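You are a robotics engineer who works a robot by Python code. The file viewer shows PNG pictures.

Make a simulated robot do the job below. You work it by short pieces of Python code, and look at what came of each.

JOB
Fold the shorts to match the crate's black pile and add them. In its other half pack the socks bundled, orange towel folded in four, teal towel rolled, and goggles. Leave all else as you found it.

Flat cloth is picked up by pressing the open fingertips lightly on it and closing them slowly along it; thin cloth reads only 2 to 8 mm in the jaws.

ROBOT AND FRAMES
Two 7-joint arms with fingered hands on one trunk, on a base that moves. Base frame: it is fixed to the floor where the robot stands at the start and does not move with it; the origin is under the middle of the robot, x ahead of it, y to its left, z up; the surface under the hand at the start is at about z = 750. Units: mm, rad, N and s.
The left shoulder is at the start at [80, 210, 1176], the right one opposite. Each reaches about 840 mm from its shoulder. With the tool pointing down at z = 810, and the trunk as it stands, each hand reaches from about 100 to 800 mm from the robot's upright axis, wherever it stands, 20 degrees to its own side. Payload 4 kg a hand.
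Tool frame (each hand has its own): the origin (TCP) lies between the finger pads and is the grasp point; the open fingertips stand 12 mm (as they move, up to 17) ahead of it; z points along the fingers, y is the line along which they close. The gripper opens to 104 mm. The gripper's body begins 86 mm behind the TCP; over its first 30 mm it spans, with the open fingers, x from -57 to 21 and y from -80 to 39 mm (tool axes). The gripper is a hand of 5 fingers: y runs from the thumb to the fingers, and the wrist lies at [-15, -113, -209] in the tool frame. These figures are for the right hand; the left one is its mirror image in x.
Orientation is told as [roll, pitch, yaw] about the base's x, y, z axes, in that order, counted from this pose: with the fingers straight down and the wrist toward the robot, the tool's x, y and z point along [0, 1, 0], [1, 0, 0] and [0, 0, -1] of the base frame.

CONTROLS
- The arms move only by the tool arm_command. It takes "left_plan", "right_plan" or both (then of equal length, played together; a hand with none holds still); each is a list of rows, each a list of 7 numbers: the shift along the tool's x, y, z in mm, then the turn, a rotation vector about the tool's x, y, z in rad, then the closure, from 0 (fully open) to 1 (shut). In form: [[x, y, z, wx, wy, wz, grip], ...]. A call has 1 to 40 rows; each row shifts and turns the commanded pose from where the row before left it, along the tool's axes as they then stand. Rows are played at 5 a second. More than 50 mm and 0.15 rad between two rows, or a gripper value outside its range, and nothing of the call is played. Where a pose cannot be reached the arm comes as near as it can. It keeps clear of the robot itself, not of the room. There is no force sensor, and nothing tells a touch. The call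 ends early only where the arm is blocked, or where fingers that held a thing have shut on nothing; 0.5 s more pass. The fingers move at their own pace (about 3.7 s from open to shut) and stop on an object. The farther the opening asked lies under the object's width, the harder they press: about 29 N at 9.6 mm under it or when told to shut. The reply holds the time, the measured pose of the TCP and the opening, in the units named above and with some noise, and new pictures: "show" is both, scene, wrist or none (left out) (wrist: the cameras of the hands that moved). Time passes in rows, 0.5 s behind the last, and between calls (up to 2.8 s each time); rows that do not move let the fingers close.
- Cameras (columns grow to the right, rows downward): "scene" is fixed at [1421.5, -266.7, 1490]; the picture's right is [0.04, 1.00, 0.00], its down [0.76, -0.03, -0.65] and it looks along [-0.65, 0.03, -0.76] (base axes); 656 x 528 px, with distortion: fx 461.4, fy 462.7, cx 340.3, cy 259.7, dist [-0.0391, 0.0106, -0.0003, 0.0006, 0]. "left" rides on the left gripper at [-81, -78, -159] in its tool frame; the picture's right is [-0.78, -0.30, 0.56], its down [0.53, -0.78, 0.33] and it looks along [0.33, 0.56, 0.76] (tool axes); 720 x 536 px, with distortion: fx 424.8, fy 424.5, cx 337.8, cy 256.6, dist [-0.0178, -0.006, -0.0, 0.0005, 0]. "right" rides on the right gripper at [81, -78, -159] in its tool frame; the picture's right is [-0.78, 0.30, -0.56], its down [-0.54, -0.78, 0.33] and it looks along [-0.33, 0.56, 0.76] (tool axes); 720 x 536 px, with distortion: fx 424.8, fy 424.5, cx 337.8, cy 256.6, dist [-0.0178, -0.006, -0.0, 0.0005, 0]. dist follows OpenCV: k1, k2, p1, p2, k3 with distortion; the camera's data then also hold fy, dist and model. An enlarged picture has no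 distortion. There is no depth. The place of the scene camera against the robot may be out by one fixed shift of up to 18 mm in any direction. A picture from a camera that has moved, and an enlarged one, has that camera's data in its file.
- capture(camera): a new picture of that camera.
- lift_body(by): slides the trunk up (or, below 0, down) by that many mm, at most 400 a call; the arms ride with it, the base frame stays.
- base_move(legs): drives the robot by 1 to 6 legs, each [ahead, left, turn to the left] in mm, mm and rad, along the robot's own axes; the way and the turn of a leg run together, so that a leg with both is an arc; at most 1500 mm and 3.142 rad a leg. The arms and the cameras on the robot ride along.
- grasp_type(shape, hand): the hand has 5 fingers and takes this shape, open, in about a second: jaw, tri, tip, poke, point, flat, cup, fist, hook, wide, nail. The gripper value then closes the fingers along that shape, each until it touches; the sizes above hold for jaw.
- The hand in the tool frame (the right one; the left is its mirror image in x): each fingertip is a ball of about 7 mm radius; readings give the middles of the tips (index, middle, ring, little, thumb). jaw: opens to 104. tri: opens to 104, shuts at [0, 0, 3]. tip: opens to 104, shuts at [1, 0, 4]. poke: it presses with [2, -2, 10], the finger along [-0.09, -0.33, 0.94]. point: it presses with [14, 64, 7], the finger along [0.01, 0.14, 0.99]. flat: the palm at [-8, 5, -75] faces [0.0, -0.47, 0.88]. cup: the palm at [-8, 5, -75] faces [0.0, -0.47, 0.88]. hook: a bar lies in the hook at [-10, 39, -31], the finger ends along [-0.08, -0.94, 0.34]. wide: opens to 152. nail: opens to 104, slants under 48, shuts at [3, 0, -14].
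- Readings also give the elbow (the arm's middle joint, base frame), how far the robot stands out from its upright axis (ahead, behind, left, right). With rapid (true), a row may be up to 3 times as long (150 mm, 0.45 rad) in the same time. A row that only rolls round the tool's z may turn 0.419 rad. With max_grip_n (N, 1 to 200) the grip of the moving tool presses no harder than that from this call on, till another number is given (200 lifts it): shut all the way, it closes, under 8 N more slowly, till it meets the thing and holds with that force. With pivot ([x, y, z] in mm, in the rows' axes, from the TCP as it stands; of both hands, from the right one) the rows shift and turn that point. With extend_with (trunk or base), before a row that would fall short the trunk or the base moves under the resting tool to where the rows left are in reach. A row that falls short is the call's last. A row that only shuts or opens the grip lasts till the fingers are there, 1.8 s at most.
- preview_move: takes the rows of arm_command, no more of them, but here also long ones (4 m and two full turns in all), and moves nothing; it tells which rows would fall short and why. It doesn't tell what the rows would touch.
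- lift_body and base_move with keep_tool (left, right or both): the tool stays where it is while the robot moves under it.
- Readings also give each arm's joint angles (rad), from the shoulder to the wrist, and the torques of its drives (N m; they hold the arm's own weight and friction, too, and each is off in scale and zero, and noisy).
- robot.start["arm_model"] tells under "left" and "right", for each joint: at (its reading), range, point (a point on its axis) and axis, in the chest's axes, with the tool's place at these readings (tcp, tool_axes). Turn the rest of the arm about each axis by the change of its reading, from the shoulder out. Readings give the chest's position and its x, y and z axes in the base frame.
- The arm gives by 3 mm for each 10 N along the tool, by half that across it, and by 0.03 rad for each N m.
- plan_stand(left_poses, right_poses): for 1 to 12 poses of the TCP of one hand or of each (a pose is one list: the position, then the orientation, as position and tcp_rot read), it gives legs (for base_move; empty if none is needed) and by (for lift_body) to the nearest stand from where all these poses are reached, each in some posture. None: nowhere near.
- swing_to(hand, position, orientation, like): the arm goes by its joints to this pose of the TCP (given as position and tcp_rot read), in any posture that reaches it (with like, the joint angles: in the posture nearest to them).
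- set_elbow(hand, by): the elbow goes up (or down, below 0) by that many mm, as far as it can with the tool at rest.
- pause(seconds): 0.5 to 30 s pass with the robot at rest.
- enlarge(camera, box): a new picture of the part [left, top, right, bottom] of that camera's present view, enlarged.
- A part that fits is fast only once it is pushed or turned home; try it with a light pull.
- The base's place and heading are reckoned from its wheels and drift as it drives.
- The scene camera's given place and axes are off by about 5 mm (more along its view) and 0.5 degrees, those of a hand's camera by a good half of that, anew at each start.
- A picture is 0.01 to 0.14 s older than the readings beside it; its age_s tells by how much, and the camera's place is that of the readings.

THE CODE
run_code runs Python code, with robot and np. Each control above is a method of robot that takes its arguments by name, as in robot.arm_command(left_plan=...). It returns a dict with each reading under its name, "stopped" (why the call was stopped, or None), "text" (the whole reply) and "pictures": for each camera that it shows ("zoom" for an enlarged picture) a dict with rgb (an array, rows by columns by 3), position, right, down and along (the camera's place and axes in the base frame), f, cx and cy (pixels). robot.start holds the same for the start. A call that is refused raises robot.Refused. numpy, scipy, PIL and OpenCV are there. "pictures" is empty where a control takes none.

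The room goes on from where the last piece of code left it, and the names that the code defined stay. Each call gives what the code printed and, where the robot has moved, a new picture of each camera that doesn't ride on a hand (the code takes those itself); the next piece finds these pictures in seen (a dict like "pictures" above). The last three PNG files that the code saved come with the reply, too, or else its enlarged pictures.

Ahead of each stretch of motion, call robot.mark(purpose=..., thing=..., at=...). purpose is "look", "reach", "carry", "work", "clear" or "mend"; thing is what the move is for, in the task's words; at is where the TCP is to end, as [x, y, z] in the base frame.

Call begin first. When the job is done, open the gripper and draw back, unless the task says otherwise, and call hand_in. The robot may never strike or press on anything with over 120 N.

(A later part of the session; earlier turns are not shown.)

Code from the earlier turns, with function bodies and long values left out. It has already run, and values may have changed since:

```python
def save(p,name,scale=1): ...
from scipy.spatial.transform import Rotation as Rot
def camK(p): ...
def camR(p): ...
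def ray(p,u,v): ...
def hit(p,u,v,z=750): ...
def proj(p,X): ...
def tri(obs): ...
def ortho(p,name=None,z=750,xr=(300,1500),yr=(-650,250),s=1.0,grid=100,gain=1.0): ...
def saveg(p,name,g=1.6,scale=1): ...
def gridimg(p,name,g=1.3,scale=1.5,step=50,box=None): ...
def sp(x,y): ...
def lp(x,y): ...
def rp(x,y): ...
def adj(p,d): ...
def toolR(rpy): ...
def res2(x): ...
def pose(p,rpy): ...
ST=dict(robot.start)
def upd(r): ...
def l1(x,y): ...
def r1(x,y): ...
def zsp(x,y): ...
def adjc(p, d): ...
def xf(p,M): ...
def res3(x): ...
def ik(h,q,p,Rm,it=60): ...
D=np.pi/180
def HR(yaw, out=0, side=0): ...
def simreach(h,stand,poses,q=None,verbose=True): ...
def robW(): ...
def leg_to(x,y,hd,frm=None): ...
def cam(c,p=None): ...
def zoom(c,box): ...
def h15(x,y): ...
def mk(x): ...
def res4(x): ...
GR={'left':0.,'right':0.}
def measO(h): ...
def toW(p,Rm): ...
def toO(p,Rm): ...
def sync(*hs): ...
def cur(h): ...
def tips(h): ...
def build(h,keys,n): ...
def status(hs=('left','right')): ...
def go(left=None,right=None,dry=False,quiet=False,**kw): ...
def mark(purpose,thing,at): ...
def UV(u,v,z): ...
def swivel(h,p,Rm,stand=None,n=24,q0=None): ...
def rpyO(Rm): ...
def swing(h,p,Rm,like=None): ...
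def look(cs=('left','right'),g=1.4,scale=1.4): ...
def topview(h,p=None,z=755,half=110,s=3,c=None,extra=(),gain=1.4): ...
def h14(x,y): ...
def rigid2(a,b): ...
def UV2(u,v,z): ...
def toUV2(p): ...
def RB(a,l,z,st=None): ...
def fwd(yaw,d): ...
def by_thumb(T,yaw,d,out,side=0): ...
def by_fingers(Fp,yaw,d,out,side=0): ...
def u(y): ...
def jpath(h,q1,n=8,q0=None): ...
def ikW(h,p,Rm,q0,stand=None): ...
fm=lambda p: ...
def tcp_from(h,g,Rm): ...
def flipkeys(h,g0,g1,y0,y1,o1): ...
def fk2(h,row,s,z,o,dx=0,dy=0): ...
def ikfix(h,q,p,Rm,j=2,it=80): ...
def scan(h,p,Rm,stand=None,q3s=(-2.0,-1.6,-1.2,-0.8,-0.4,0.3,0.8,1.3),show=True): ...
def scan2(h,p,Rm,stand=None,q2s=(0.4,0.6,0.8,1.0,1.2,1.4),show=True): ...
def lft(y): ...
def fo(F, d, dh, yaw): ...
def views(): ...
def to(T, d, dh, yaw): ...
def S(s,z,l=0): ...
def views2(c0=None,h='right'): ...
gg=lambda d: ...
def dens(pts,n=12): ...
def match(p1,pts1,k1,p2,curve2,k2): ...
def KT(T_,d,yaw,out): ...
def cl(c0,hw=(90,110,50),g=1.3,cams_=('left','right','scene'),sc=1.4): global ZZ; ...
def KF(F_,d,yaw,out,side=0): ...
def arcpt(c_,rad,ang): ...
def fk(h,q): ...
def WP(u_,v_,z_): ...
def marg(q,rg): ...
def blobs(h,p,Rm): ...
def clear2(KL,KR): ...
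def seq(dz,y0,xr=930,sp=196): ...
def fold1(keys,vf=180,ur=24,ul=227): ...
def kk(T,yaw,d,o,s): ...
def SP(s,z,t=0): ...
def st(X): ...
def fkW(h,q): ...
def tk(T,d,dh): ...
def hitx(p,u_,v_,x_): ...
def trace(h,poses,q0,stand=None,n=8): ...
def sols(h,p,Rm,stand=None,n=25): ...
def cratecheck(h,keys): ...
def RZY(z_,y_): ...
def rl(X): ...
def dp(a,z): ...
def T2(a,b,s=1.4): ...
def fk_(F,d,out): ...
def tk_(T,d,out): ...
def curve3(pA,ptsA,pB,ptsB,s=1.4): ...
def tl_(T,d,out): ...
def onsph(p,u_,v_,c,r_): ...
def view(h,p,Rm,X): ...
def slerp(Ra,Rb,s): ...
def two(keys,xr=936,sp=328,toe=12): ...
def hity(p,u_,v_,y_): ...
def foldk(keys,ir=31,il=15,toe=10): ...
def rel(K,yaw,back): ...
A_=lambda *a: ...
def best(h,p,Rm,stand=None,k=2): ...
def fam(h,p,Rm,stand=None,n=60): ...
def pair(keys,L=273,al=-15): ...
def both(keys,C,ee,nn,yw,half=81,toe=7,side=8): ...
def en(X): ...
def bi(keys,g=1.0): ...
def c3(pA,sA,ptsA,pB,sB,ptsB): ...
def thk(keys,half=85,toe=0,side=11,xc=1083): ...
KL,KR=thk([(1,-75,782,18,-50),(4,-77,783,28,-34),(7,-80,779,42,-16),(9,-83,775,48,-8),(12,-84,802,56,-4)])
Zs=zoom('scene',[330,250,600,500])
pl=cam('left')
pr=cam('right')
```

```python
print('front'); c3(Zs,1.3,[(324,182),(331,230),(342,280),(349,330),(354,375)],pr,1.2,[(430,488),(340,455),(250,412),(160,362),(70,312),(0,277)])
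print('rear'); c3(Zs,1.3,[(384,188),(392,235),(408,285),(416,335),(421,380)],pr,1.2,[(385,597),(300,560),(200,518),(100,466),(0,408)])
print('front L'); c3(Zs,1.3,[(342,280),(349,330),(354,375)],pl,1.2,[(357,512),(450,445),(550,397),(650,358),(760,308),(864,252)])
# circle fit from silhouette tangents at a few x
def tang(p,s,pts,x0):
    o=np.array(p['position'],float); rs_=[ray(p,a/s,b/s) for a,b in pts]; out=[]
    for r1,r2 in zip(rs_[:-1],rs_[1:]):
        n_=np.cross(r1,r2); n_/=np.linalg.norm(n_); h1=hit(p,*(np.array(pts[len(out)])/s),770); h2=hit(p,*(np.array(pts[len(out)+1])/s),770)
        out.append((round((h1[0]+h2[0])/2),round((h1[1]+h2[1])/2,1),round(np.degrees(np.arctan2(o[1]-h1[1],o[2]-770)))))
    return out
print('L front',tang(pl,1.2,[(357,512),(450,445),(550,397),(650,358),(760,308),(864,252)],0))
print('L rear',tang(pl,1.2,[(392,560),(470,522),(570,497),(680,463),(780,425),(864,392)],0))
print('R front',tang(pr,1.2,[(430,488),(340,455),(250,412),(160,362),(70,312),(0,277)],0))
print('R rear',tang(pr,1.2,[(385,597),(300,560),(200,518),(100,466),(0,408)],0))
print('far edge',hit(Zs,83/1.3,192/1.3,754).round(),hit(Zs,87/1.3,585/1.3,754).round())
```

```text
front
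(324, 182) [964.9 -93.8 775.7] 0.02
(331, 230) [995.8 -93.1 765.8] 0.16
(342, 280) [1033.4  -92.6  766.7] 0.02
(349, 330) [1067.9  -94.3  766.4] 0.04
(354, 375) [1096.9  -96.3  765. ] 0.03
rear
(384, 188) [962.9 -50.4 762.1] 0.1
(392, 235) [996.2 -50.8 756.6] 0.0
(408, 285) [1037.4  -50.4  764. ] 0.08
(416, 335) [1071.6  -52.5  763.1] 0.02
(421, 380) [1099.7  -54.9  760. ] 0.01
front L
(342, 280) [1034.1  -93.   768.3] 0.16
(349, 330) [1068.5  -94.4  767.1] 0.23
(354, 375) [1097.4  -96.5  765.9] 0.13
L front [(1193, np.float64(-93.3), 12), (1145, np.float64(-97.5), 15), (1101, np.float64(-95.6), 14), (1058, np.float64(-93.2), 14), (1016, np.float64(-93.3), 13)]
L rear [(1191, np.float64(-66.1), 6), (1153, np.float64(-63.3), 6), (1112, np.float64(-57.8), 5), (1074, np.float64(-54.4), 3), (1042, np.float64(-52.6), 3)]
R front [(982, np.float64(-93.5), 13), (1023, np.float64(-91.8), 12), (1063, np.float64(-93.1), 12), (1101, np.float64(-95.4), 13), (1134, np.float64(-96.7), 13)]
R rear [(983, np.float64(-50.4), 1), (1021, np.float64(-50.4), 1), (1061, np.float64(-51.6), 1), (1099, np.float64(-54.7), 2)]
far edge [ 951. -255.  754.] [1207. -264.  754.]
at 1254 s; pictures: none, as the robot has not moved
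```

```python
def FR(sgn,th=10,toe=14): return Rot.from_euler('x',th*D).as_matrix()@HR(-90+sgn*toe,28,0)
def flatk(keys,xc=1079,hf=70,toe=14):
    # keys: (row, y of the finger point f=70, z of the finger plane at y_ref, y_ref, slope[, dyL, dzL])
    KL=[];KR=[]
    for k in keys:
        n_,y70,z_,yref,th=k[:5]; dyL,dzL=k[5:7] if len(k)>5 else (0,0)
        for sgn,K in ((1,KR),(-1,KL)):
            Rm=FR(sgn,th,toe); c_=A_(-11*sgn,0.88*70+28,0.47*70-52.4)
            y_=y70+(dyL if sgn<0 else 0); zz=z_+(y70-yref)*np.tan(th*D)+(dzL if sgn<0 else 0)
            K.append((n_,A_(xc-sgn*hf,y_,zz)-Rm@c_,Rm,0.0))
    return KL,KR
kA=[(9,-68,792,-70,10,-4,0),(12,-72,774,-70,10,-4,0)]
kB=[(18,-132,777,-100,10,-4,0),(25,-202,780,-135,10,-4,0)]
KL,KR=flatk(kA+kB); print([k[1].round() for k in KR]); go(left=KL,right=KR,dry=True); print(min(clear2(KL,KR)))
for h_,K in (('left',KL),('right',KR)):
    T_=np.array(ST[h_+'_fingertips']) if h_+'_fingertips' in ST else None
    print(h_,[round(min((p_+R_@A_(x*(1 if h_=='right' else -1),y,z))[2] for x,y,z in [(12,96,-24),(-11.6,106,-19),(-32,98.5,-23.4),(-55.6,75.6,-37)])-7) for p_,R_ in build(h_,K,25)[1]])
```

```text
[array([1003.,   12.,  746.]), array([1003.,    8.,  728.]), array([1003.,  -52.,  725.]), array([1003., -122.,  722.])]
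left max step 24.3 rot 0.051
right max step 24.9 rot 0.051
every row is in reach
left fingertips at the last pose, as now bent (base frame): [[1157.0, -192.0, 775.0], [1177.0, -208.0, 772.0], [1200.0, -203.0, 774.0], [1228.0, -183.0, 778.0], [1137.0, -142.0, 785.0]]
right fingertips at the last pose, as now bent (base frame): [[1062.0, -188.0, 770.0], [1044.0, -203.0, 767.0], [1021.0, -198.0, 764.0], [994.0, -181.0, 769.0], [1083.0, -135.0, 785.0]]
left model: max err 0.2 lowest elbow [1360.  379.  980.] last elbow [1356.  282.  992.] q [ 0.99  0.82 -1.88  1.29  0.2  -0.26  0.8 ]
right model: max err 0.3 lowest elbow [657. 117. 976.] last elbow [ 669.   84. 1007.] q [ 0.31  0.87 -1.92  1.26 -0.2  -0.93  1.78]
(0, 155)
left [804, 802, 801, 799, 798, 796, 794, 792, 790, 783, 775, 771, 771, 770, 770, 770, 769, 769, 769, 768, 768, 767, 767, 766, 766]
right [804, 802, 801, 799, 798, 796, 794, 792, 790, 783, 775, 771, 771, 770, 770, 770, 769, 769, 769, 768, 768, 767, 767, 766, 766]
at 1254 s; pictures: scene
```

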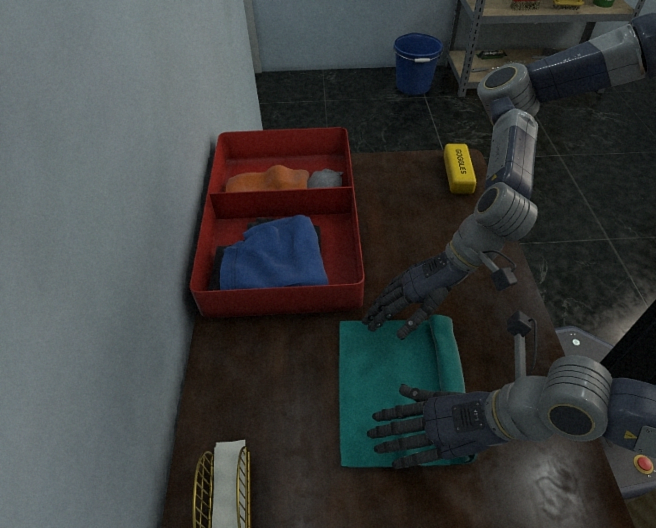

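```python
KL,KR=flatk(kA,hf=72); r=go(left=KL,right=KR)
Zs=zoom('scene',[380,290,540,490]); saveg(Zs,'s3.png',1.5,1.3)
pl=cam('left'); pr=cam('right'); saveg(pl,'s1.png',1.3,1.2); saveg(pr,'s2.png',1.3,1.2)
```

```text
left at [1157.8    4.5  727.7] off [0.5 0.7 0.2] rot off [0.2 0.  0.4] open 0.0 elbow [1354.  421.  984.] q [ 1.64  0.76 -2.3   1.7   0.   -0.29  0.72] tq [0.88, 3.68, 3.08, 5.89, -0.39, 1.02, -0.03]
   tips [[-12.0, 95.9, -24.0], [11.6, 106.1, -19.0], [32.1, 98.5, -23.4], [55.6, 75.6, -37.0], [-41.1, 57.1, -47.2]] low z [773.8 771.2 772.2 776.9 785. ]
right at [1000.7    9.6  728.4] off [-0.1  1.8  0.9] rot off [ 0.4 -0.2 -0. ] open 0.0 elbow [654. 117. 976.] q [ 0.41  0.73 -2.12  1.59 -0.36 -1.29  1.84] tq [0.28, 6.41, 4.09, 6.06, -0.85, -0.28, 0.04]
   tips [[11.5, 95.8, -24.1], [-9.9, 106.2, -19.5], [-33.6, 96.4, -24.3], [-54.5, 76.1, -36.5], [41.3, 56.1, -46.5]] low z [774.3 772.1 772.5 776.9 784.7]
t 1257.3 chest z 1192.7
at 1257 s; pictures: scene, s3.png, s1.png, s2.png
```

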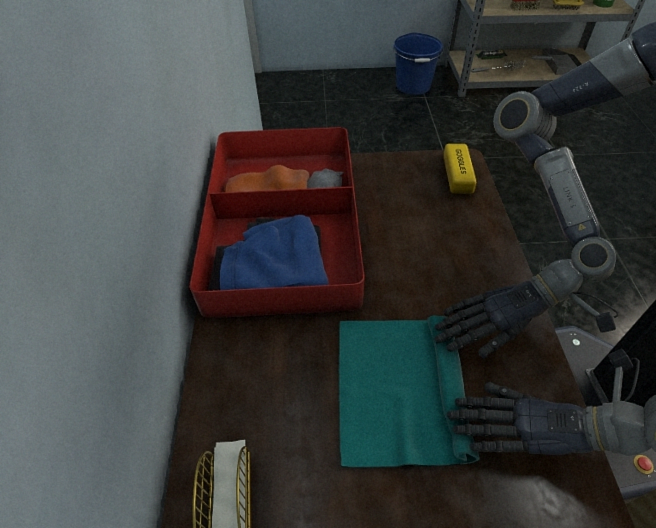

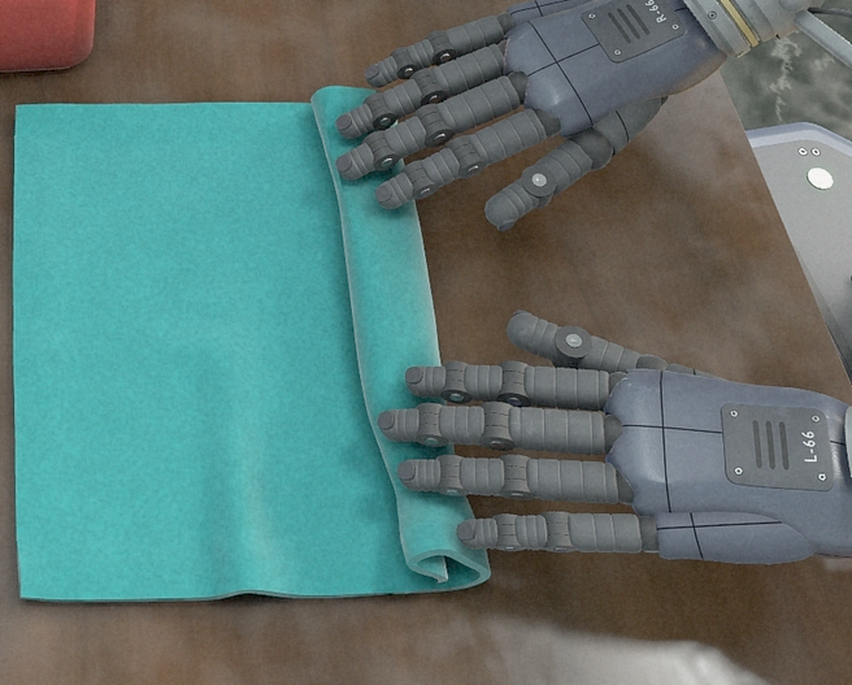

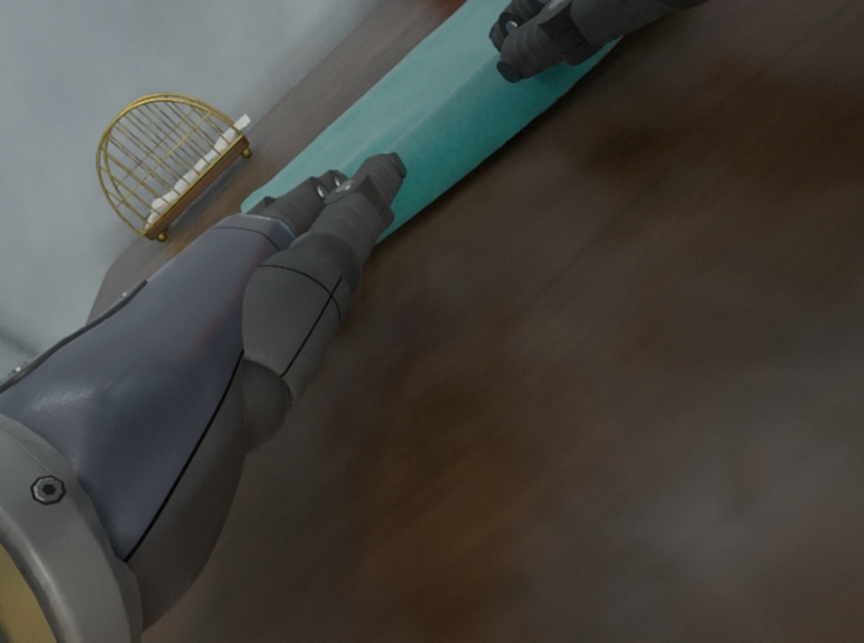

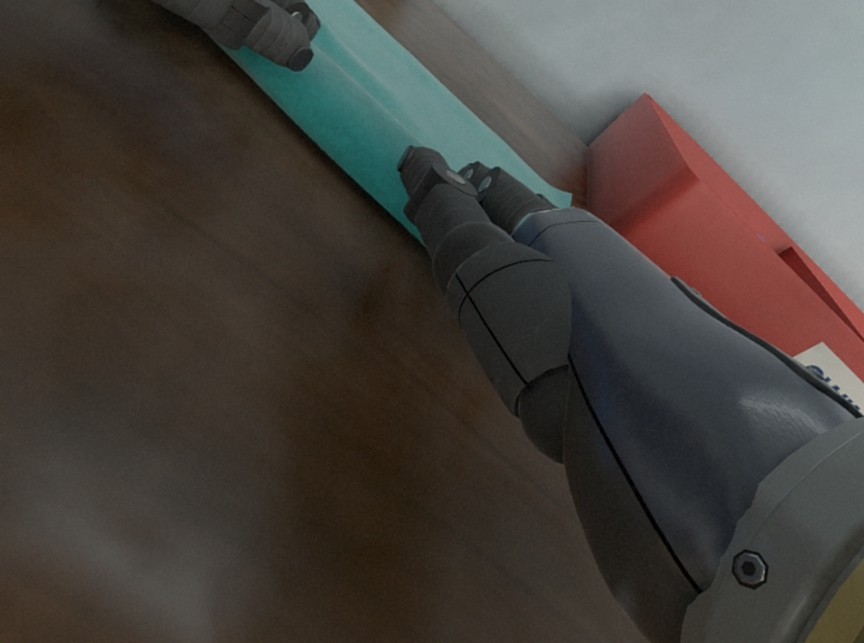

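```python
mark('work','teal towel',[1001,-122,722])
KL,KR=flatk([(2,-80,773,-74,10,-4,0),(8,-122,775,-95,10,-4,0)],hf=72); r=go(left=KL,right=KR)
Zs=zoom('scene',[320,290,500,490]); saveg(Zs,'s3.png',1.5,1.3)
Ze=zoom('scene',[405,425,485,485]); saveg(Ze,'s2.png',1.5,1.1)
```

```text
left at [1157.1  -46.   724.9] off [-0.2  0.2  0.8] rot off [0.2 0.  0.5] open 0.0 elbow [1356.  369.  980.] q [ 1.39  0.74 -2.11  1.56  0.09 -0.3   0.73] tq [0.88, 4.86, 3.52, 5.71, -0.39, 1.09, -0.04]
   tips [[-12.0, 95.9, -24.0], [11.6, 105.9, -19.5], [32.1, 98.5, -23.4], [55.6, 75.6, -37.0], [-41.1, 57.1, -47.2]] low z [771.  768.8 769.4 774.1 782.2]
right at [1000.6  -41.   725.6] off [-0.2  1.3  1.5] rot off [ 0.4 -0.2 -0. ] open 0.0 elbow [654. 105. 988.] q [ 0.39  0.79 -2.04  1.49 -0.3  -1.15  1.82] tq [0.36, 7.37, 4.73, 6.0, -0.82, -0.41, 0.04]
   tips [[11.5, 95.8, -24.1], [-9.9, 106.2, -19.5], [-33.4, 97.5, -22.5], [-54.5, 76.1, -36.5], [41.3, 56.1, -46.5]] low z [771.5 769.3 768.4 774.1 781.9]
t 1259.4 chest z 1193.5
at 1259 s; pictures: scene, s3.png, s2.png
```

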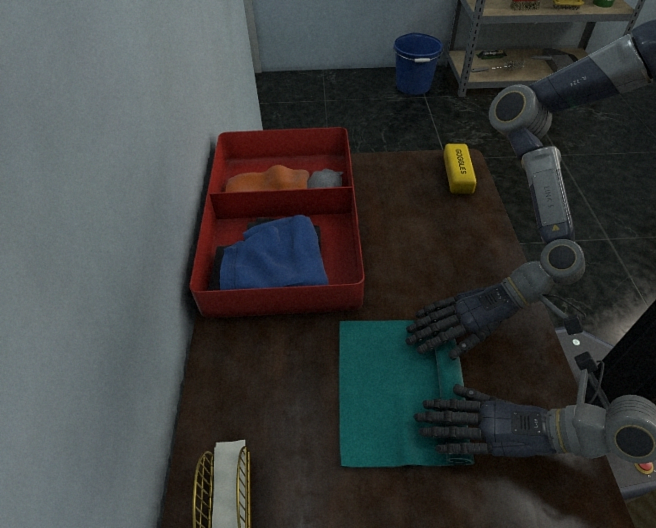

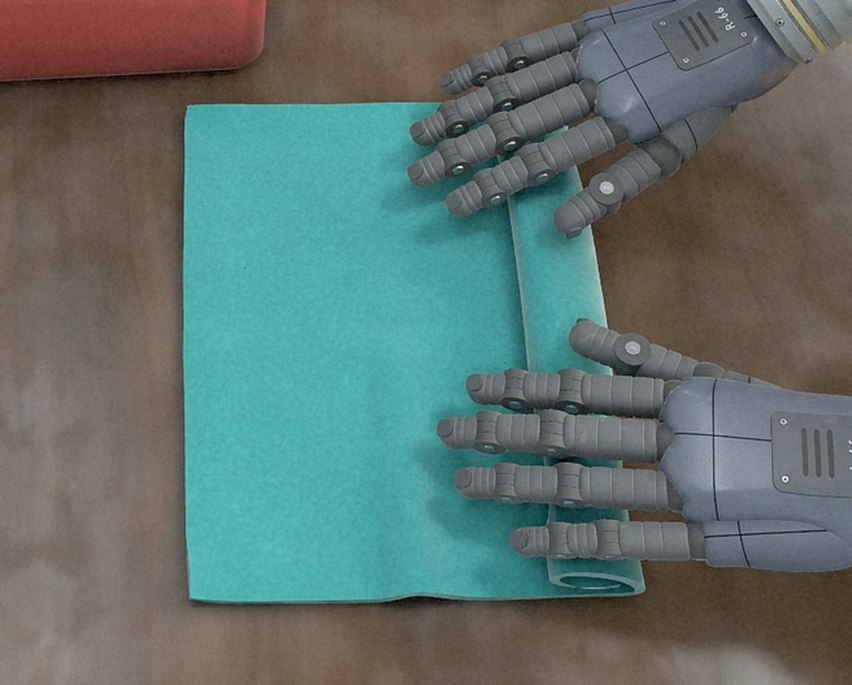

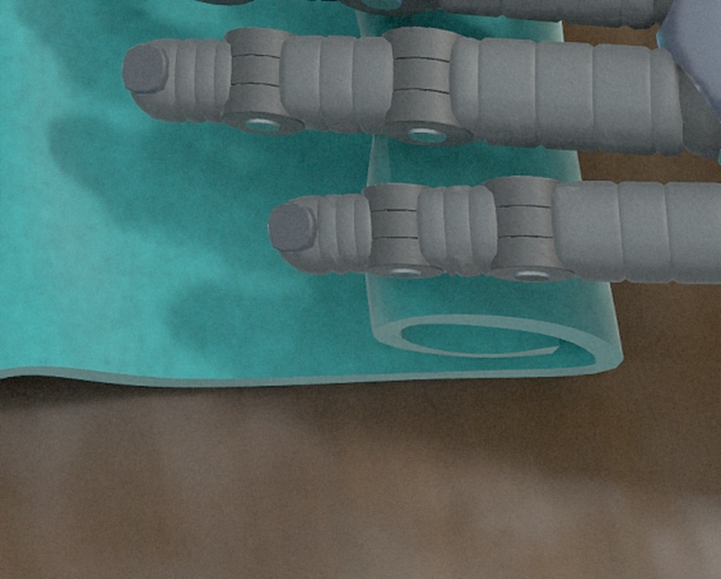

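```python
print('rear',[hit(Zs,a/1.3,b/1.3,762).round() for a,b in [(567,128),(580,170),(597,250),(607,310),(622,465),(628,515),(643,575)]])
print('front',[hit(Zs,a/1.3,b/1.3,764).round() for a,b in [(500,155),(510,210),(520,290),(527,360),(546,470),(549,570)]])
E_=[hitx(Ze,a/1.1,b/1.1,1207).round(1) for a,b in [(622,362),(560,322),(470,314),(400,322),(376,340),(400,353),(556,352),(450,381)]]; print(E_)
```

```text
rear [array([980., -53., 762.]), array([1006.,  -51.,  762.]), array([1052.,  -52.,  762.]), array([1084.,  -54.,  762.]), array([1160.,  -64.,  762.]), array([1183.,  -66.,  762.]), array([1209.,  -65.,  762.])]
front [array([996., -92., 764.]), array([1028.,  -92.,  764.]), array([1073.,  -95.,  764.]), array([1109.,  -98.,  764.]), array([1162.,  -99.,  764.]), array([1205., -107.,  764.])]
[array([1207. ,  -57.6,  733.2]), array([1207. ,  -73.6,  757.4]), array([1207. ,  -90.2,  764.1]), array([1207. , -101.5,  761.5]), array([1207. , -103.9,  752.3]), array([1207. ,  -98.4,  744.3]), array([1207. ,  -70.8,  740.7]), array([1207. ,  -86.5,  726.8])]
at 1259 s; pictures: none, as the robot has not moved
```

```python
def tipk(keys,xc=1079,hf=69,toe=14):
    KL=[];KR=[]
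    for k in keys:
        n_,y_,z_,th,dyL=k[:5]; dzL=k[5] if len(k)>5 else 0
        for sgn,K in ((1,KR),(-1,KL)):
            Rm=FR(sgn,th,toe); c_=A_(-11*sgn,106,-19.3)
            K.append((n_,A_(xc-sgn*hf,y_+(dyL if sgn<0 else 0),z_+(dzL if sgn<0 else 0))-Rm@c_,Rm,0.0))
    return KL,KR
print(np.round(tips('right')[1],1),np.round(tips('left')[1],1))
kS=[(2,-130,786,11,-4),(7,-50,788,17,-10),(10,-36,766,20,-12),(12,-40,758,20,-12),(14,-48,758,20,-12)]
kU=[(17,-55,771,19,-12),(20,-70,784,17,-11),(23,-86,790,15,-9)]
KL,KR=tipk(kS+kU); go(left=KL,right=KR,dry=True); print(min(clear2(KL,KR)))
print([(KR[4][1]+KR[4][2]@A_(*t_)).round() for t_ in [(12,96,-24),(-11.6,106,-19),(-32,98.5,-23.4),(-55.6,75.6,-37)]])
```

```text
[1011.2 -136.2  776.3] [1148.8 -141.2  775.8]
left max step 20.4 rot 0.021
right max step 21.9 rot 0.021
every row is in reach
left fingertips at the last pose, as now bent (base frame): [[1155.0, -66.0, 794.0], [1175.0, -81.0, 791.0], [1197.0, -77.0, 791.0], [1225.0, -58.0, 798.0], [1136.0, -18.0, 809.0]]
right fingertips at the last pose, as now bent (base frame): [[1057.0, -58.0, 795.0], [1038.0, -75.0, 790.0], [1014.0, -71.0, 791.0], [986.0, -55.0, 797.0], [1072.0, -8.0, 810.0]]
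left model: max err 0.3 lowest elbow [1364.  366.  985.] last elbow [1384.  390. 1010.] q [ 1.49  0.87 -2.23  1.76  0.16 -0.42  0.75]
right model: max err 0.2 lowest elbow [651. 125. 972.] last elbow [648. 111. 986.] q [ 0.43  0.77 -2.07  1.67 -0.23 -1.28  1.76]
(10, 157)
[array([1030.,  -33.,  763.]), array([1009.,  -48.,  758.]), array([988., -45., 759.]), array([958., -27., 767.])]
at 1259 s; pictures: scene
```

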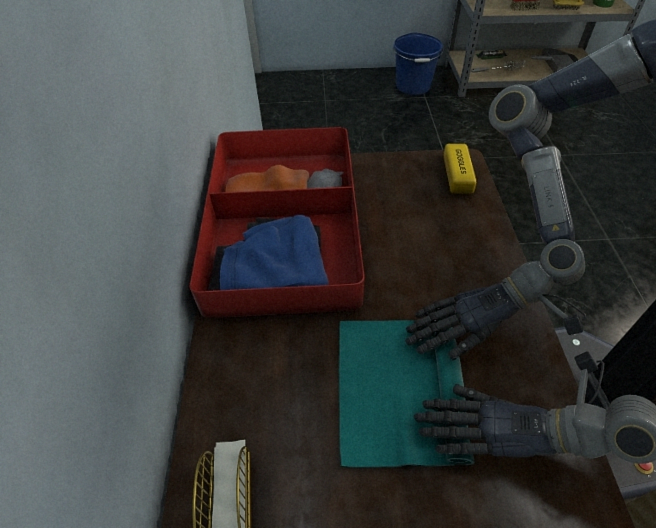

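```python
KL,KR=tipk(kS); r=go(left=KL,right=KR)
Zs=zoom('scene',[400,290,560,490]); saveg(Zs,'s3.png',1.5,1.3)
Ze=zoom('scene',[425,420,505,480]); saveg(Ze,'s2.png',1.5,1.1)
Zr=zoom('right',[200,40,480,250]); saveg(Zr,'s1.png',1.4,1.1)
```

```text
left at [1157.5   43.   724.9] off [-0.2  0.6  0.7] rot off [ 0.  -0.4  0. ] open 0.0 elbow [1387.  403. 1019.] q [ 1.55  0.9  -2.34  1.79  0.15 -0.44  0.79] tq [0.73, 5.4, 3.76, 5.09, -0.44, 0.98, -0.05]
   tips [[-12.0, 95.9, -24.0], [11.2, 105.9, -19.0], [32.1, 98.5, -23.4], [55.6, 75.6, -37.0], [-41.1, 57.1, -47.2]] low z [756.5 751.3 753.  761.2 775.9]
right at [1000.    55.9  726. ] off [-0.3  1.5  1.8] rot off [ 0.2 -0.1 -0.2] open 0.0 elbow [649. 122. 973.] q [ 0.44  0.71 -2.12  1.69 -0.21 -1.31  1.79] tq [-0.01, 5.62, 4.68, 5.95, -0.8, -0.09, 0.02]
   tips [[11.5, 95.8, -24.1], [-9.9, 106.2, -19.5], [-33.4, 97.5, -22.5], [-54.5, 76.1, -36.5], [41.3, 56.1, -46.5]] low z [757.6 752.7 752.4 761.3 776.5]
t 1262.6 chest z 1193.2
at 1263 s; pictures: scene, s3.png, s2.png, s1.png
```

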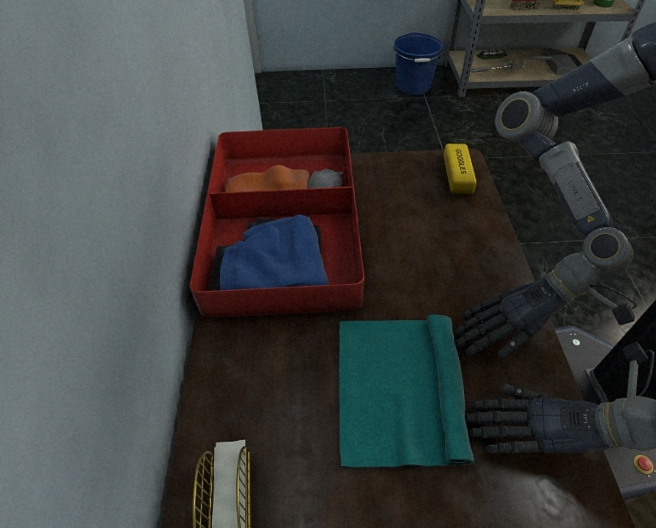

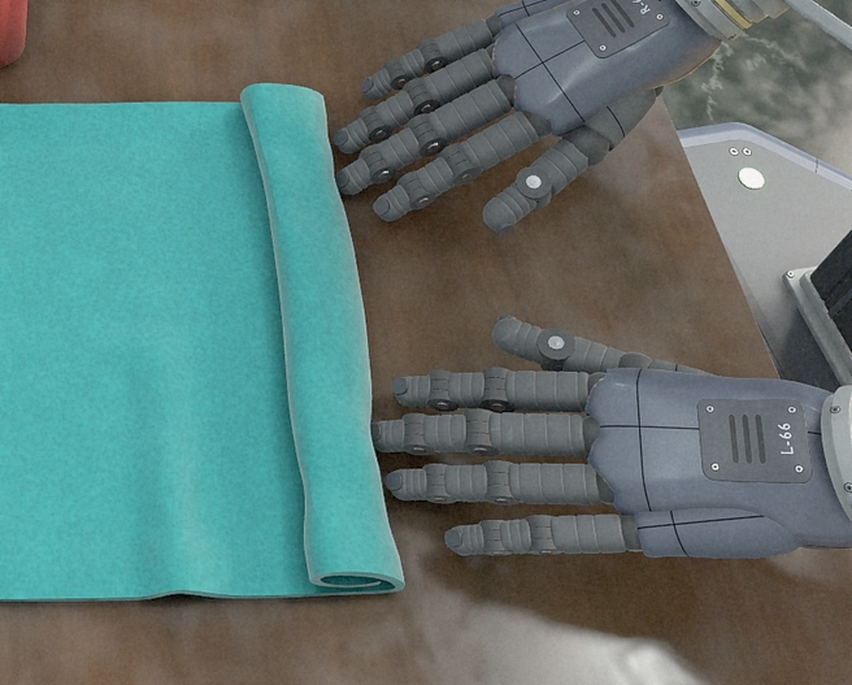

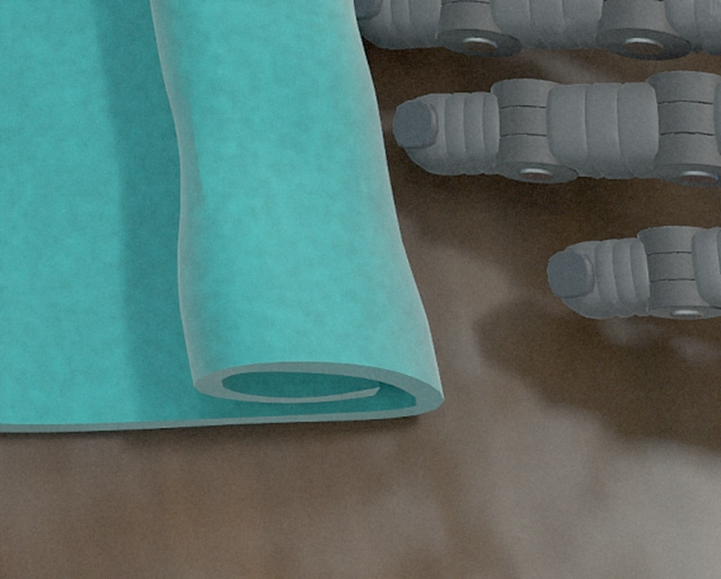

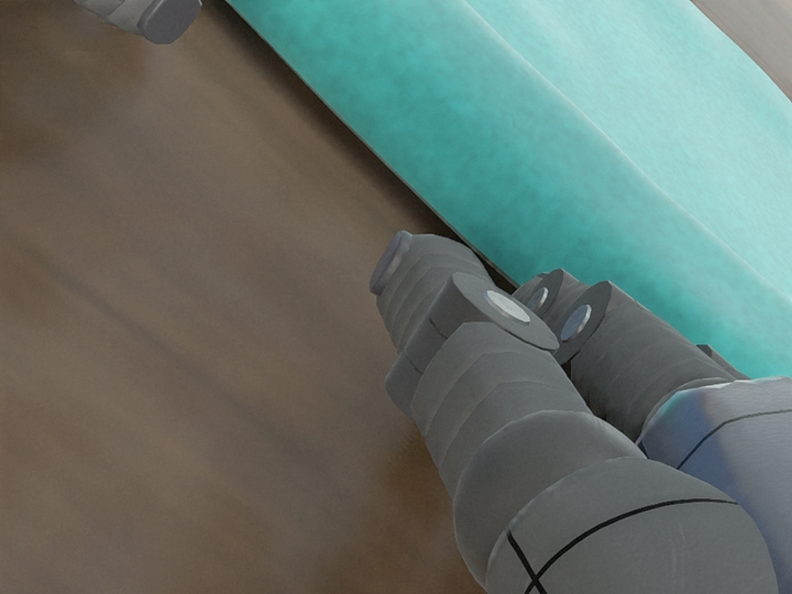

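```python
kU=[(2,-53,757.5,20,-12),(5,-60,769,19,-12),(8,-74,782,17,-11),(11,-90,789,15,-9)]
KL,KR=tipk(kU); r=go(left=KL,right=KR)
Zs=zoom('scene',[320,290,520,490]); saveg(Zs,'s3.png',1.5,1.3)
Ze=zoom('scene',[410,420,490,480]); saveg(Ze,'s2.png',1.5,1.1)
Zr=zoom('right',[200,40,480,250]); saveg(Zr,'s1.png',1.4,1.1)
```

```text
left at [1.1576e+03 1.0000e+00 7.4710e+02] off [-0.2  0.9  0.7] rot off [ 0.3 -0.3  0.2] open 0.0 elbow [1384.  385. 1012.] q [ 1.47  0.88 -2.22  1.77  0.15 -0.43  0.78] tq [0.51, 5.02, 3.91, 5.22, -0.42, 0.98, -0.03]
   tips [[-12.0, 95.9, -24.0], [11.2, 105.9, -19.0], [32.1, 98.5, -23.4], [55.6, 75.6, -37.0], [-41.1, 57.1, -47.2]] low z [785.7 781.7 783.1 789.8 801.3]
right at [1000.3   10.9  747.7] off [0.1 1.8 1.3] rot off [ 0.4 -0.  -0.2] open 0.0 elbow [647. 109. 986.] q [ 0.43  0.78 -2.06  1.68 -0.22 -1.29  1.76] tq [0.3, 6.42, 4.65, 6.14, -0.77, -0.12, 0.03]
   tips [[11.5, 95.8, -24.1], [-9.9, 106.2, -19.5], [-33.4, 97.5, -22.5], [-54.5, 76.1, -36.5], [41.3, 56.1, -46.5]] low z [786.4 782.9 782.4 789.8 801.2]
t 1265.6 chest z 1192.9
at 1266 s; pictures: scene, s3.png, s2.png, s1.png
```

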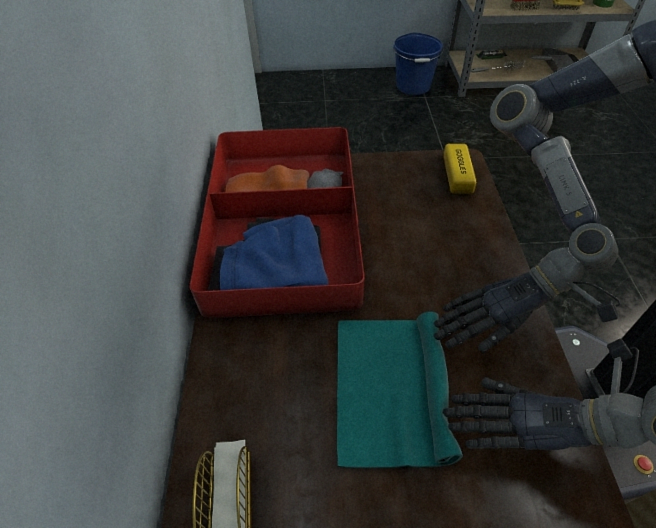

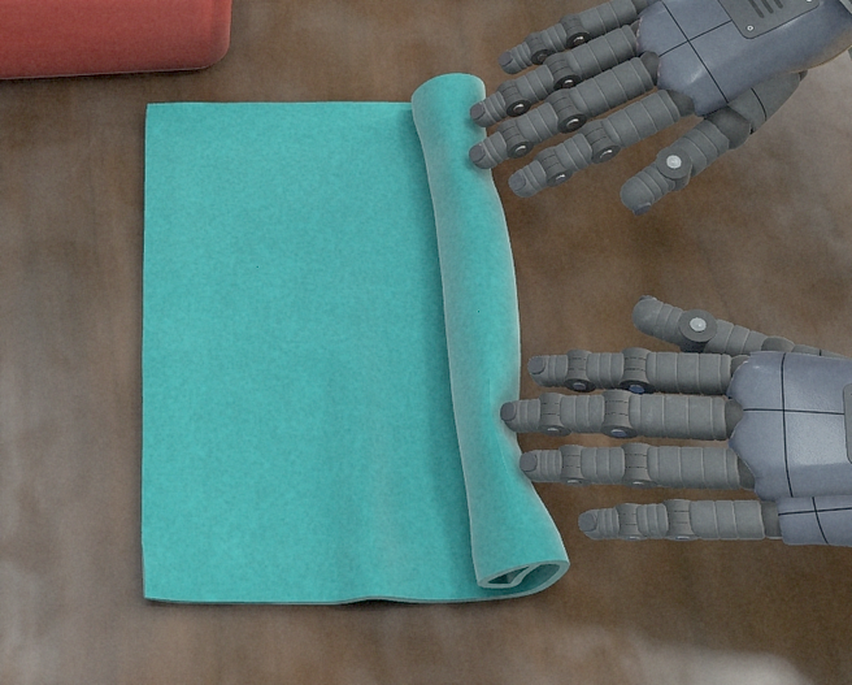

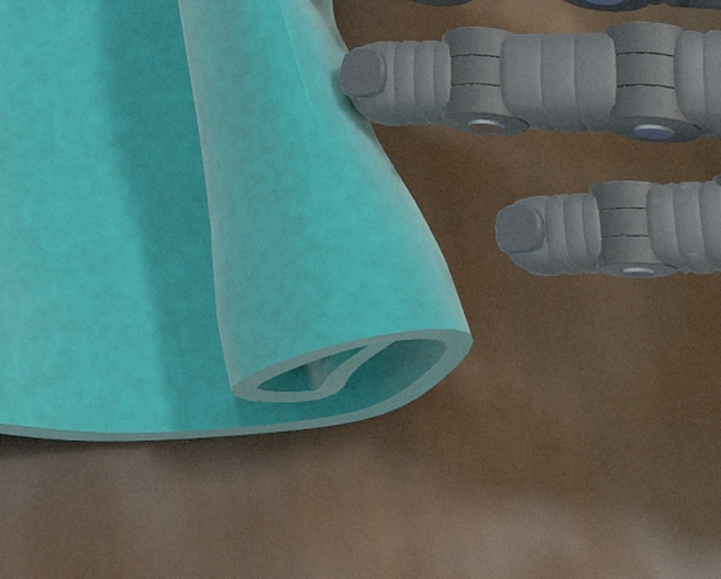

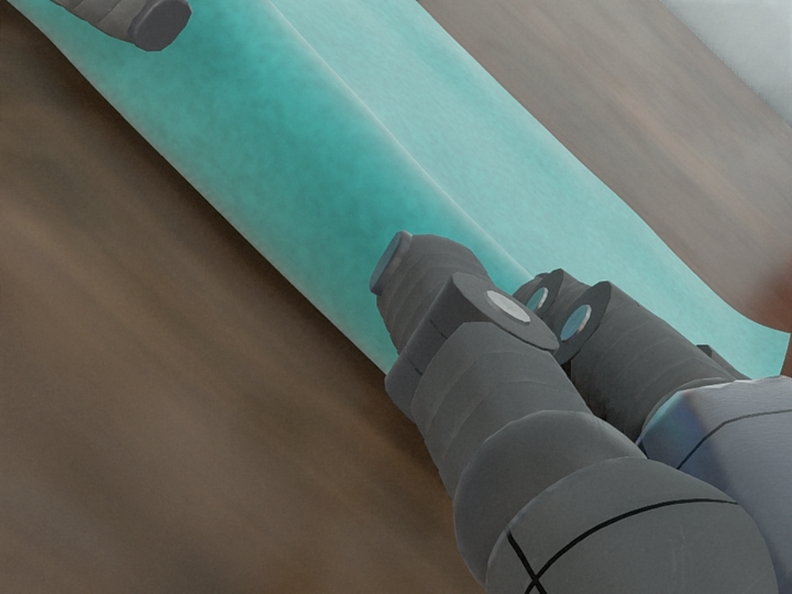

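```python
kV=[(4,-112,789,14,-8),(9,-142,786.5,12,-7)]
KL,KR=tipk(kV); r=go(left=KL,right=KR)
Zs=zoom('scene',[320,290,520,490]); saveg(Zs,'s3.png',1.5,1.3)
Ze=zoom('scene',[390,420,470,480]); saveg(Ze,'s2.png',1.5,1.1)
Zr=zoom('right',[200,40,480,250]); saveg(Zr,'s1.png',1.4,1.1)
```

```text
left at [1157.6  -51.8  739.1] off [-0.2  0.5  0.3] rot off [ 0.2 -0.3  0.1] open 0.0 elbow [1373.  349.  997.] q [ 1.31  0.82 -2.08  1.6   0.16 -0.36  0.76] tq [0.69, 5.49, 3.99, 5.41, -0.45, 0.95, -0.05]
   tips [[-12.0, 95.9, -24.0], [11.8, 106.0, -19.7], [32.1, 98.5, -23.4], [55.6, 75.6, -37.0], [-41.1, 57.1, -47.2]] low z [782.3 779.9 780.4 786.1 795.1]
right at [1001.   -42.8  739.2] off [0.8 2.5 0.4] rot off [ 0.5  0.  -0.2] open 0.0 elbow [650. 100. 994.] q [ 0.4   0.82 -2.    1.54 -0.22 -1.16  1.76] tq [0.68, 7.99, 4.71, 5.79, -0.81, -0.28, 0.06]
   tips [[11.5, 95.8, -24.1], [-9.9, 106.2, -19.5], [-33.4, 97.5, -22.5], [-54.5, 76.1, -36.5], [41.3, 56.1, -46.5]] low z [782.1 779.4 778.7 785.2 794.3]
t 1267.9 chest z 1193.4
at 1268 s; pictures: scene, s3.png, s2.png, s1.png
```

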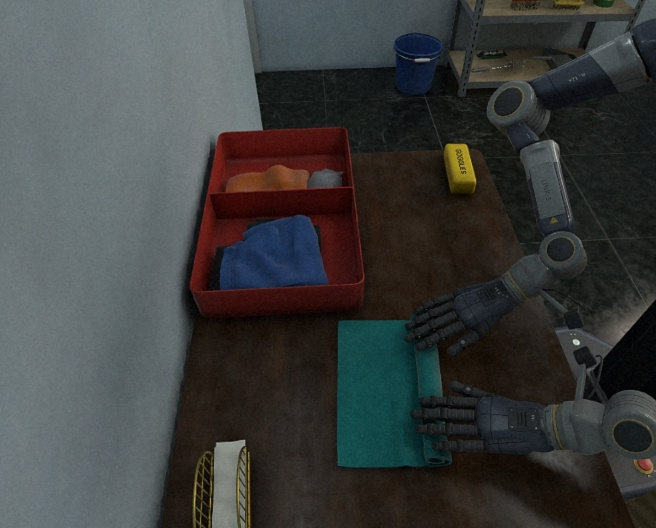

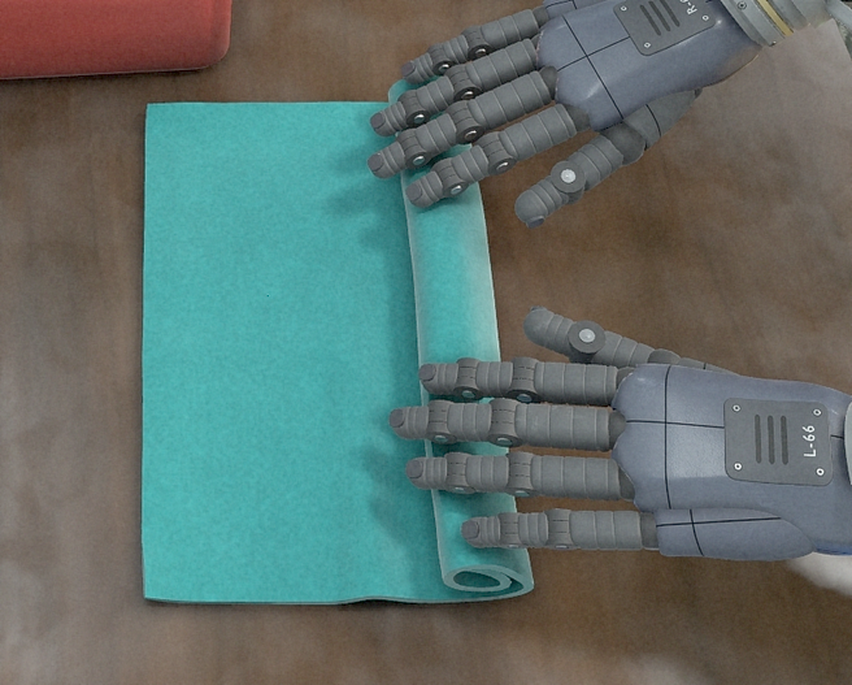

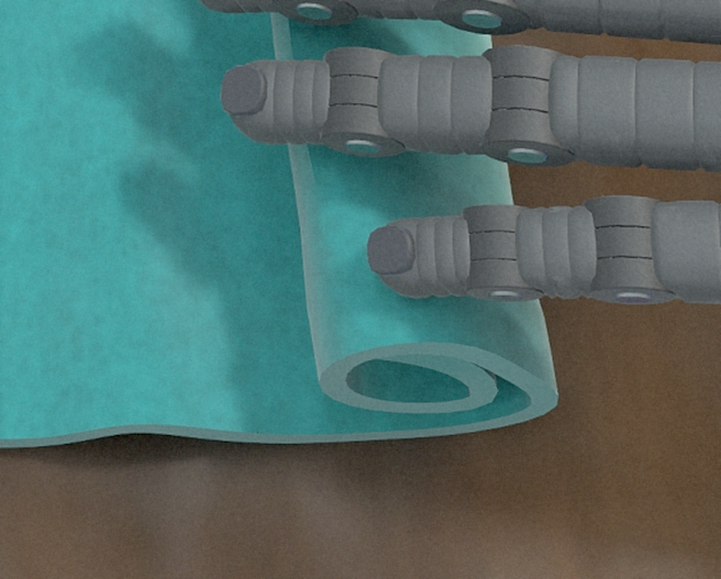

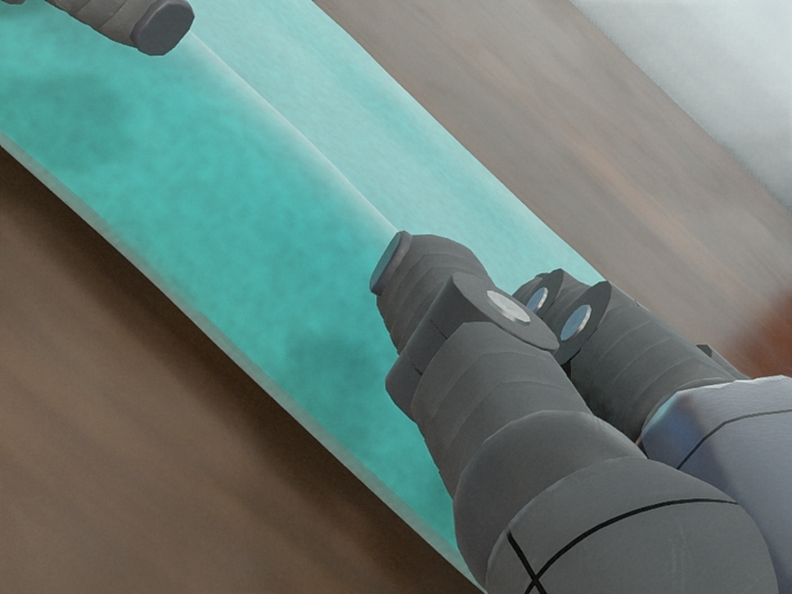

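```python
kW=[(2,-146,781,12,-7),(11,-206,776,12,-6)]
KL,KR=tipk(kW); r=go(left=KL,right=KR)
Zs=zoom('scene',[310,290,510,490]); saveg(Zs,'s3.png',1.5,1.3)
Ze=zoom('scene',[380,420,460,480]); saveg(Ze,'s2.png',1.5,1.1)
```

```text
left at [1158.2 -115.1  727.9] off [ 0.4  0.2 -0.4] rot off [ 0.2 -0.2  0.2] open 0.0 elbow [1365.  286. 1002.] q [ 1.02  0.86 -1.92  1.36  0.27 -0.31  0.78] tq [0.73, 7.04, 4.45, 4.67, -0.41, 0.84, -0.01]
   tips [[-12.0, 95.9, -24.0], [11.8, 106.0, -19.7], [32.1, 98.5, -23.4], [55.6, 75.6, -37.0], [-41.1, 57.1, -47.2]] low z [771.1 768.6 769.2 774.8 784. ]
right at [1000.7 -106.6  728.9] off [0.5 2.7 0.6] rot off [ 0.5 -0.1 -0.2] open 0.0 elbow [ 660.   83. 1009.] q [ 0.34  0.89 -1.92  1.35 -0.13 -0.98  1.74] tq [-0.21, 9.82, 6.08, 4.09, -0.69, -0.13, 0.04]
   tips [[11.5, 95.8, -24.1], [-9.9, 106.2, -19.5], [-33.4, 97.5, -22.5], [-54.5, 76.1, -36.5], [41.3, 56.1, -46.5]] low z [771.8 769.  768.3 774.8 784.1]
t 1270.6 chest z 1192.1
at 1271 s; pictures: scene, s3.png, s2.png
```

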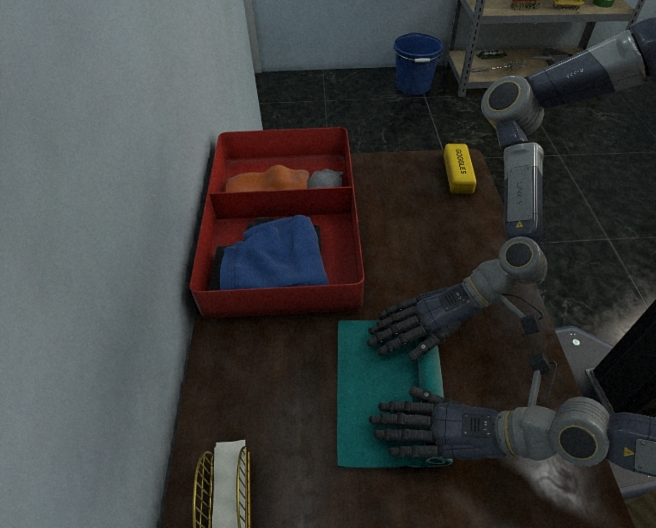

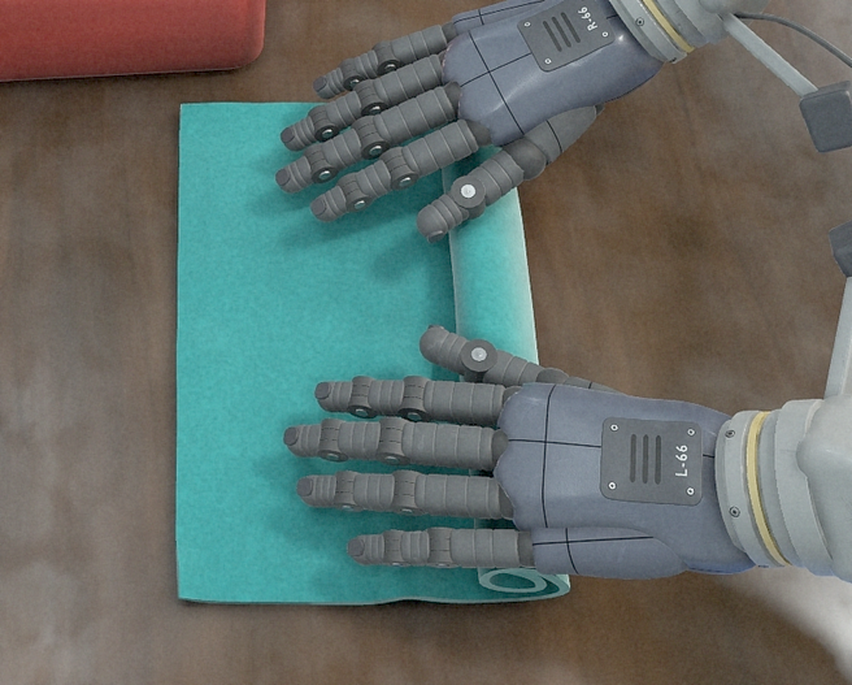

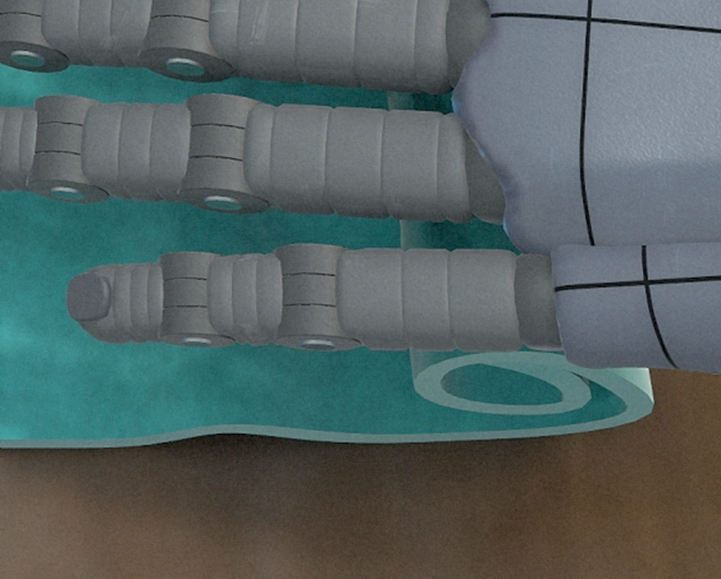

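```python
print('rear',[hit(Zs,a/1.3,b/1.3,764).round() for a,b in [(519,190),(528,260),(539,360),(569,590)]])
print('front',[hit(Zs,a/1.3,b/1.3,766).round() for a,b in [(444,175),(452,270),(457,325),(478,575)]])
def scoop(yr,dyL,H,ext=0,back=None):
    # yr: rear of the roll at the right hand; H: height of the roll after the flip
    s=H/36.; top=750+H+4
    k=[(3,yr+12,768,20,dyL),(5,yr+9,758,20,dyL),(8,yr-2,757.5,20,dyL),(11,yr-9*s,757.5+10.5*s,19,dyL),(14,yr-21*s,757.5+21.5*s,17,dyL),(17,yr-36*s,top-3,14,dyL),(20,yr-53*s,top,11,dyL),(23,yr-70*s,top-1,9,dyL),(25,yr-84*s,top-3,8,dyL)]
    if ext: k.append((30,yr-84*s-ext,top-6,6,dyL))
    return k
def shift(k,n): return [(a[0]+n,)+tuple(a[1:]) for a in k]
kk=[(2,-198,790,12,-6),(8,-85,797,17,-7)]+shift(scoop(-90,-8,36,ext=0),8)
KL,KR=tipk(kk,hf=71); go(left=KL,right=KR,dry=True); print(min(clear2(KL,KR)))
```

```text
rear [array([1017.,  -85.,  764.]), array([1057.,  -88.,  764.]), array([1109.,  -92.,  764.]), array([1214.,  -99.,  764.])]
front [array([1008., -123.,  766.]), array([1062., -127.,  766.]), array([1091., -129.,  766.]), array([1207., -138.,  766.])]
left max step 25.9 rot 0.017
right max step 26.0 rot 0.017
every row is in reach
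left fingertips at the last pose, as now bent (base frame): [[1160.0, -153.0, 788.0], [1180.0, -168.0, 787.0], [1202.0, -164.0, 788.0], [1230.0, -144.0, 791.0], [1141.0, -103.0, 797.0]]
right fingertips at the last pose, as now bent (base frame): [[1058.0, -146.0, 789.0], [1039.0, -163.0, 787.0], [1015.0, -160.0, 787.0], [987.0, -142.0, 791.0], [1073.0, -95.0, 798.0]]
left model: max err 0.2 lowest elbow [1358.  332.  980.] last elbow [1358.  332.  980.] q [ 1.21  0.76 -1.97  1.45  0.13 -0.27  0.74]
right model: max err 0.2 lowest elbow [647. 110. 985.] last elbow [ 656.   93. 1000.] q [ 0.38  0.84 -2.    1.42 -0.28 -1.08  1.82]
(13, 160)
at 1271 s; pictures: scene
```

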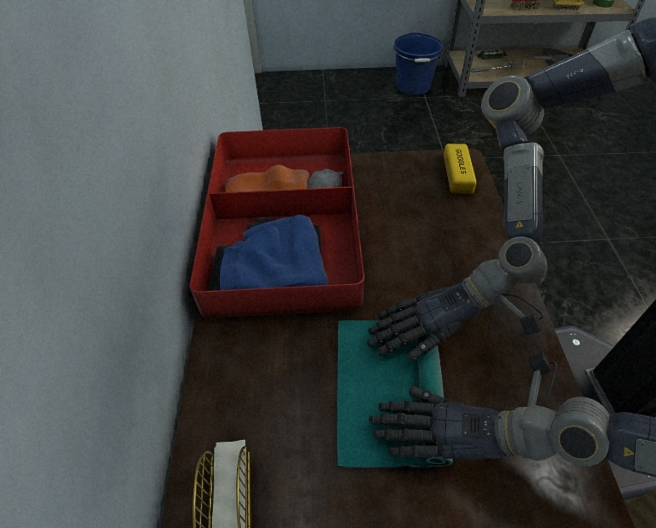

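```python
kk=[(2,-196,792,12,-6),(8,-82,797,17,-9)]+shift(scoop(-86,-10,36,ext=0),8)
KL,KR=tipk(kk,hf=71); mark('work','teal towel',KR[-1][1].tolist()); r=go(left=KL,right=KR)
Zs=zoom('scene',[310,290,510,490]); saveg(Zs,'s3.png',1.5,1.3)
Ze=zoom('scene',[360,420,440,480]); saveg(Ze,'s2.png',1.5,1.1)
```

```text
left at [1159.8  -86.1  732.9] off [0.  0.7 0.3] rot off [-0.  -0.  -0.2] open 0.0 elbow [1357.  337.  982.] q [ 1.23  0.76 -1.98  1.47  0.12 -0.27  0.74] tq [0.24, 5.94, 4.19, 5.18, -0.39, 1.09, -0.1]
   tips [[-12.0, 95.9, -24.0], [11.8, 106.0, -19.7], [32.1, 98.5, -23.4], [55.6, 75.6, -37.0], [-41.1, 57.1, -47.2]] low z [782.  780.6 780.8 784.9 791.3]
right at [999.3 -74.9 733.1] off [1.  1.9 0.5] rot off [ 0.3 -0.4  0.3] open 0.0 elbow [654.  93. 999.] q [ 0.38  0.84 -2.01  1.44 -0.29 -1.09  1.83] tq [0.39, 7.98, 5.12, 5.17, -0.83, -0.44, 0.04]
   tips [[11.5, 95.8, -24.1], [-9.9, 106.2, -19.5], [-33.5, 97.7, -23.3], [-54.5, 76.1, -36.5], [41.3, 56.1, -46.5]] low z [782.  780.3 780.  784.1 790.6]
t 1277.7 chest z 1192.9
at 1278 s; pictures: scene, s3.png, s2.png
```

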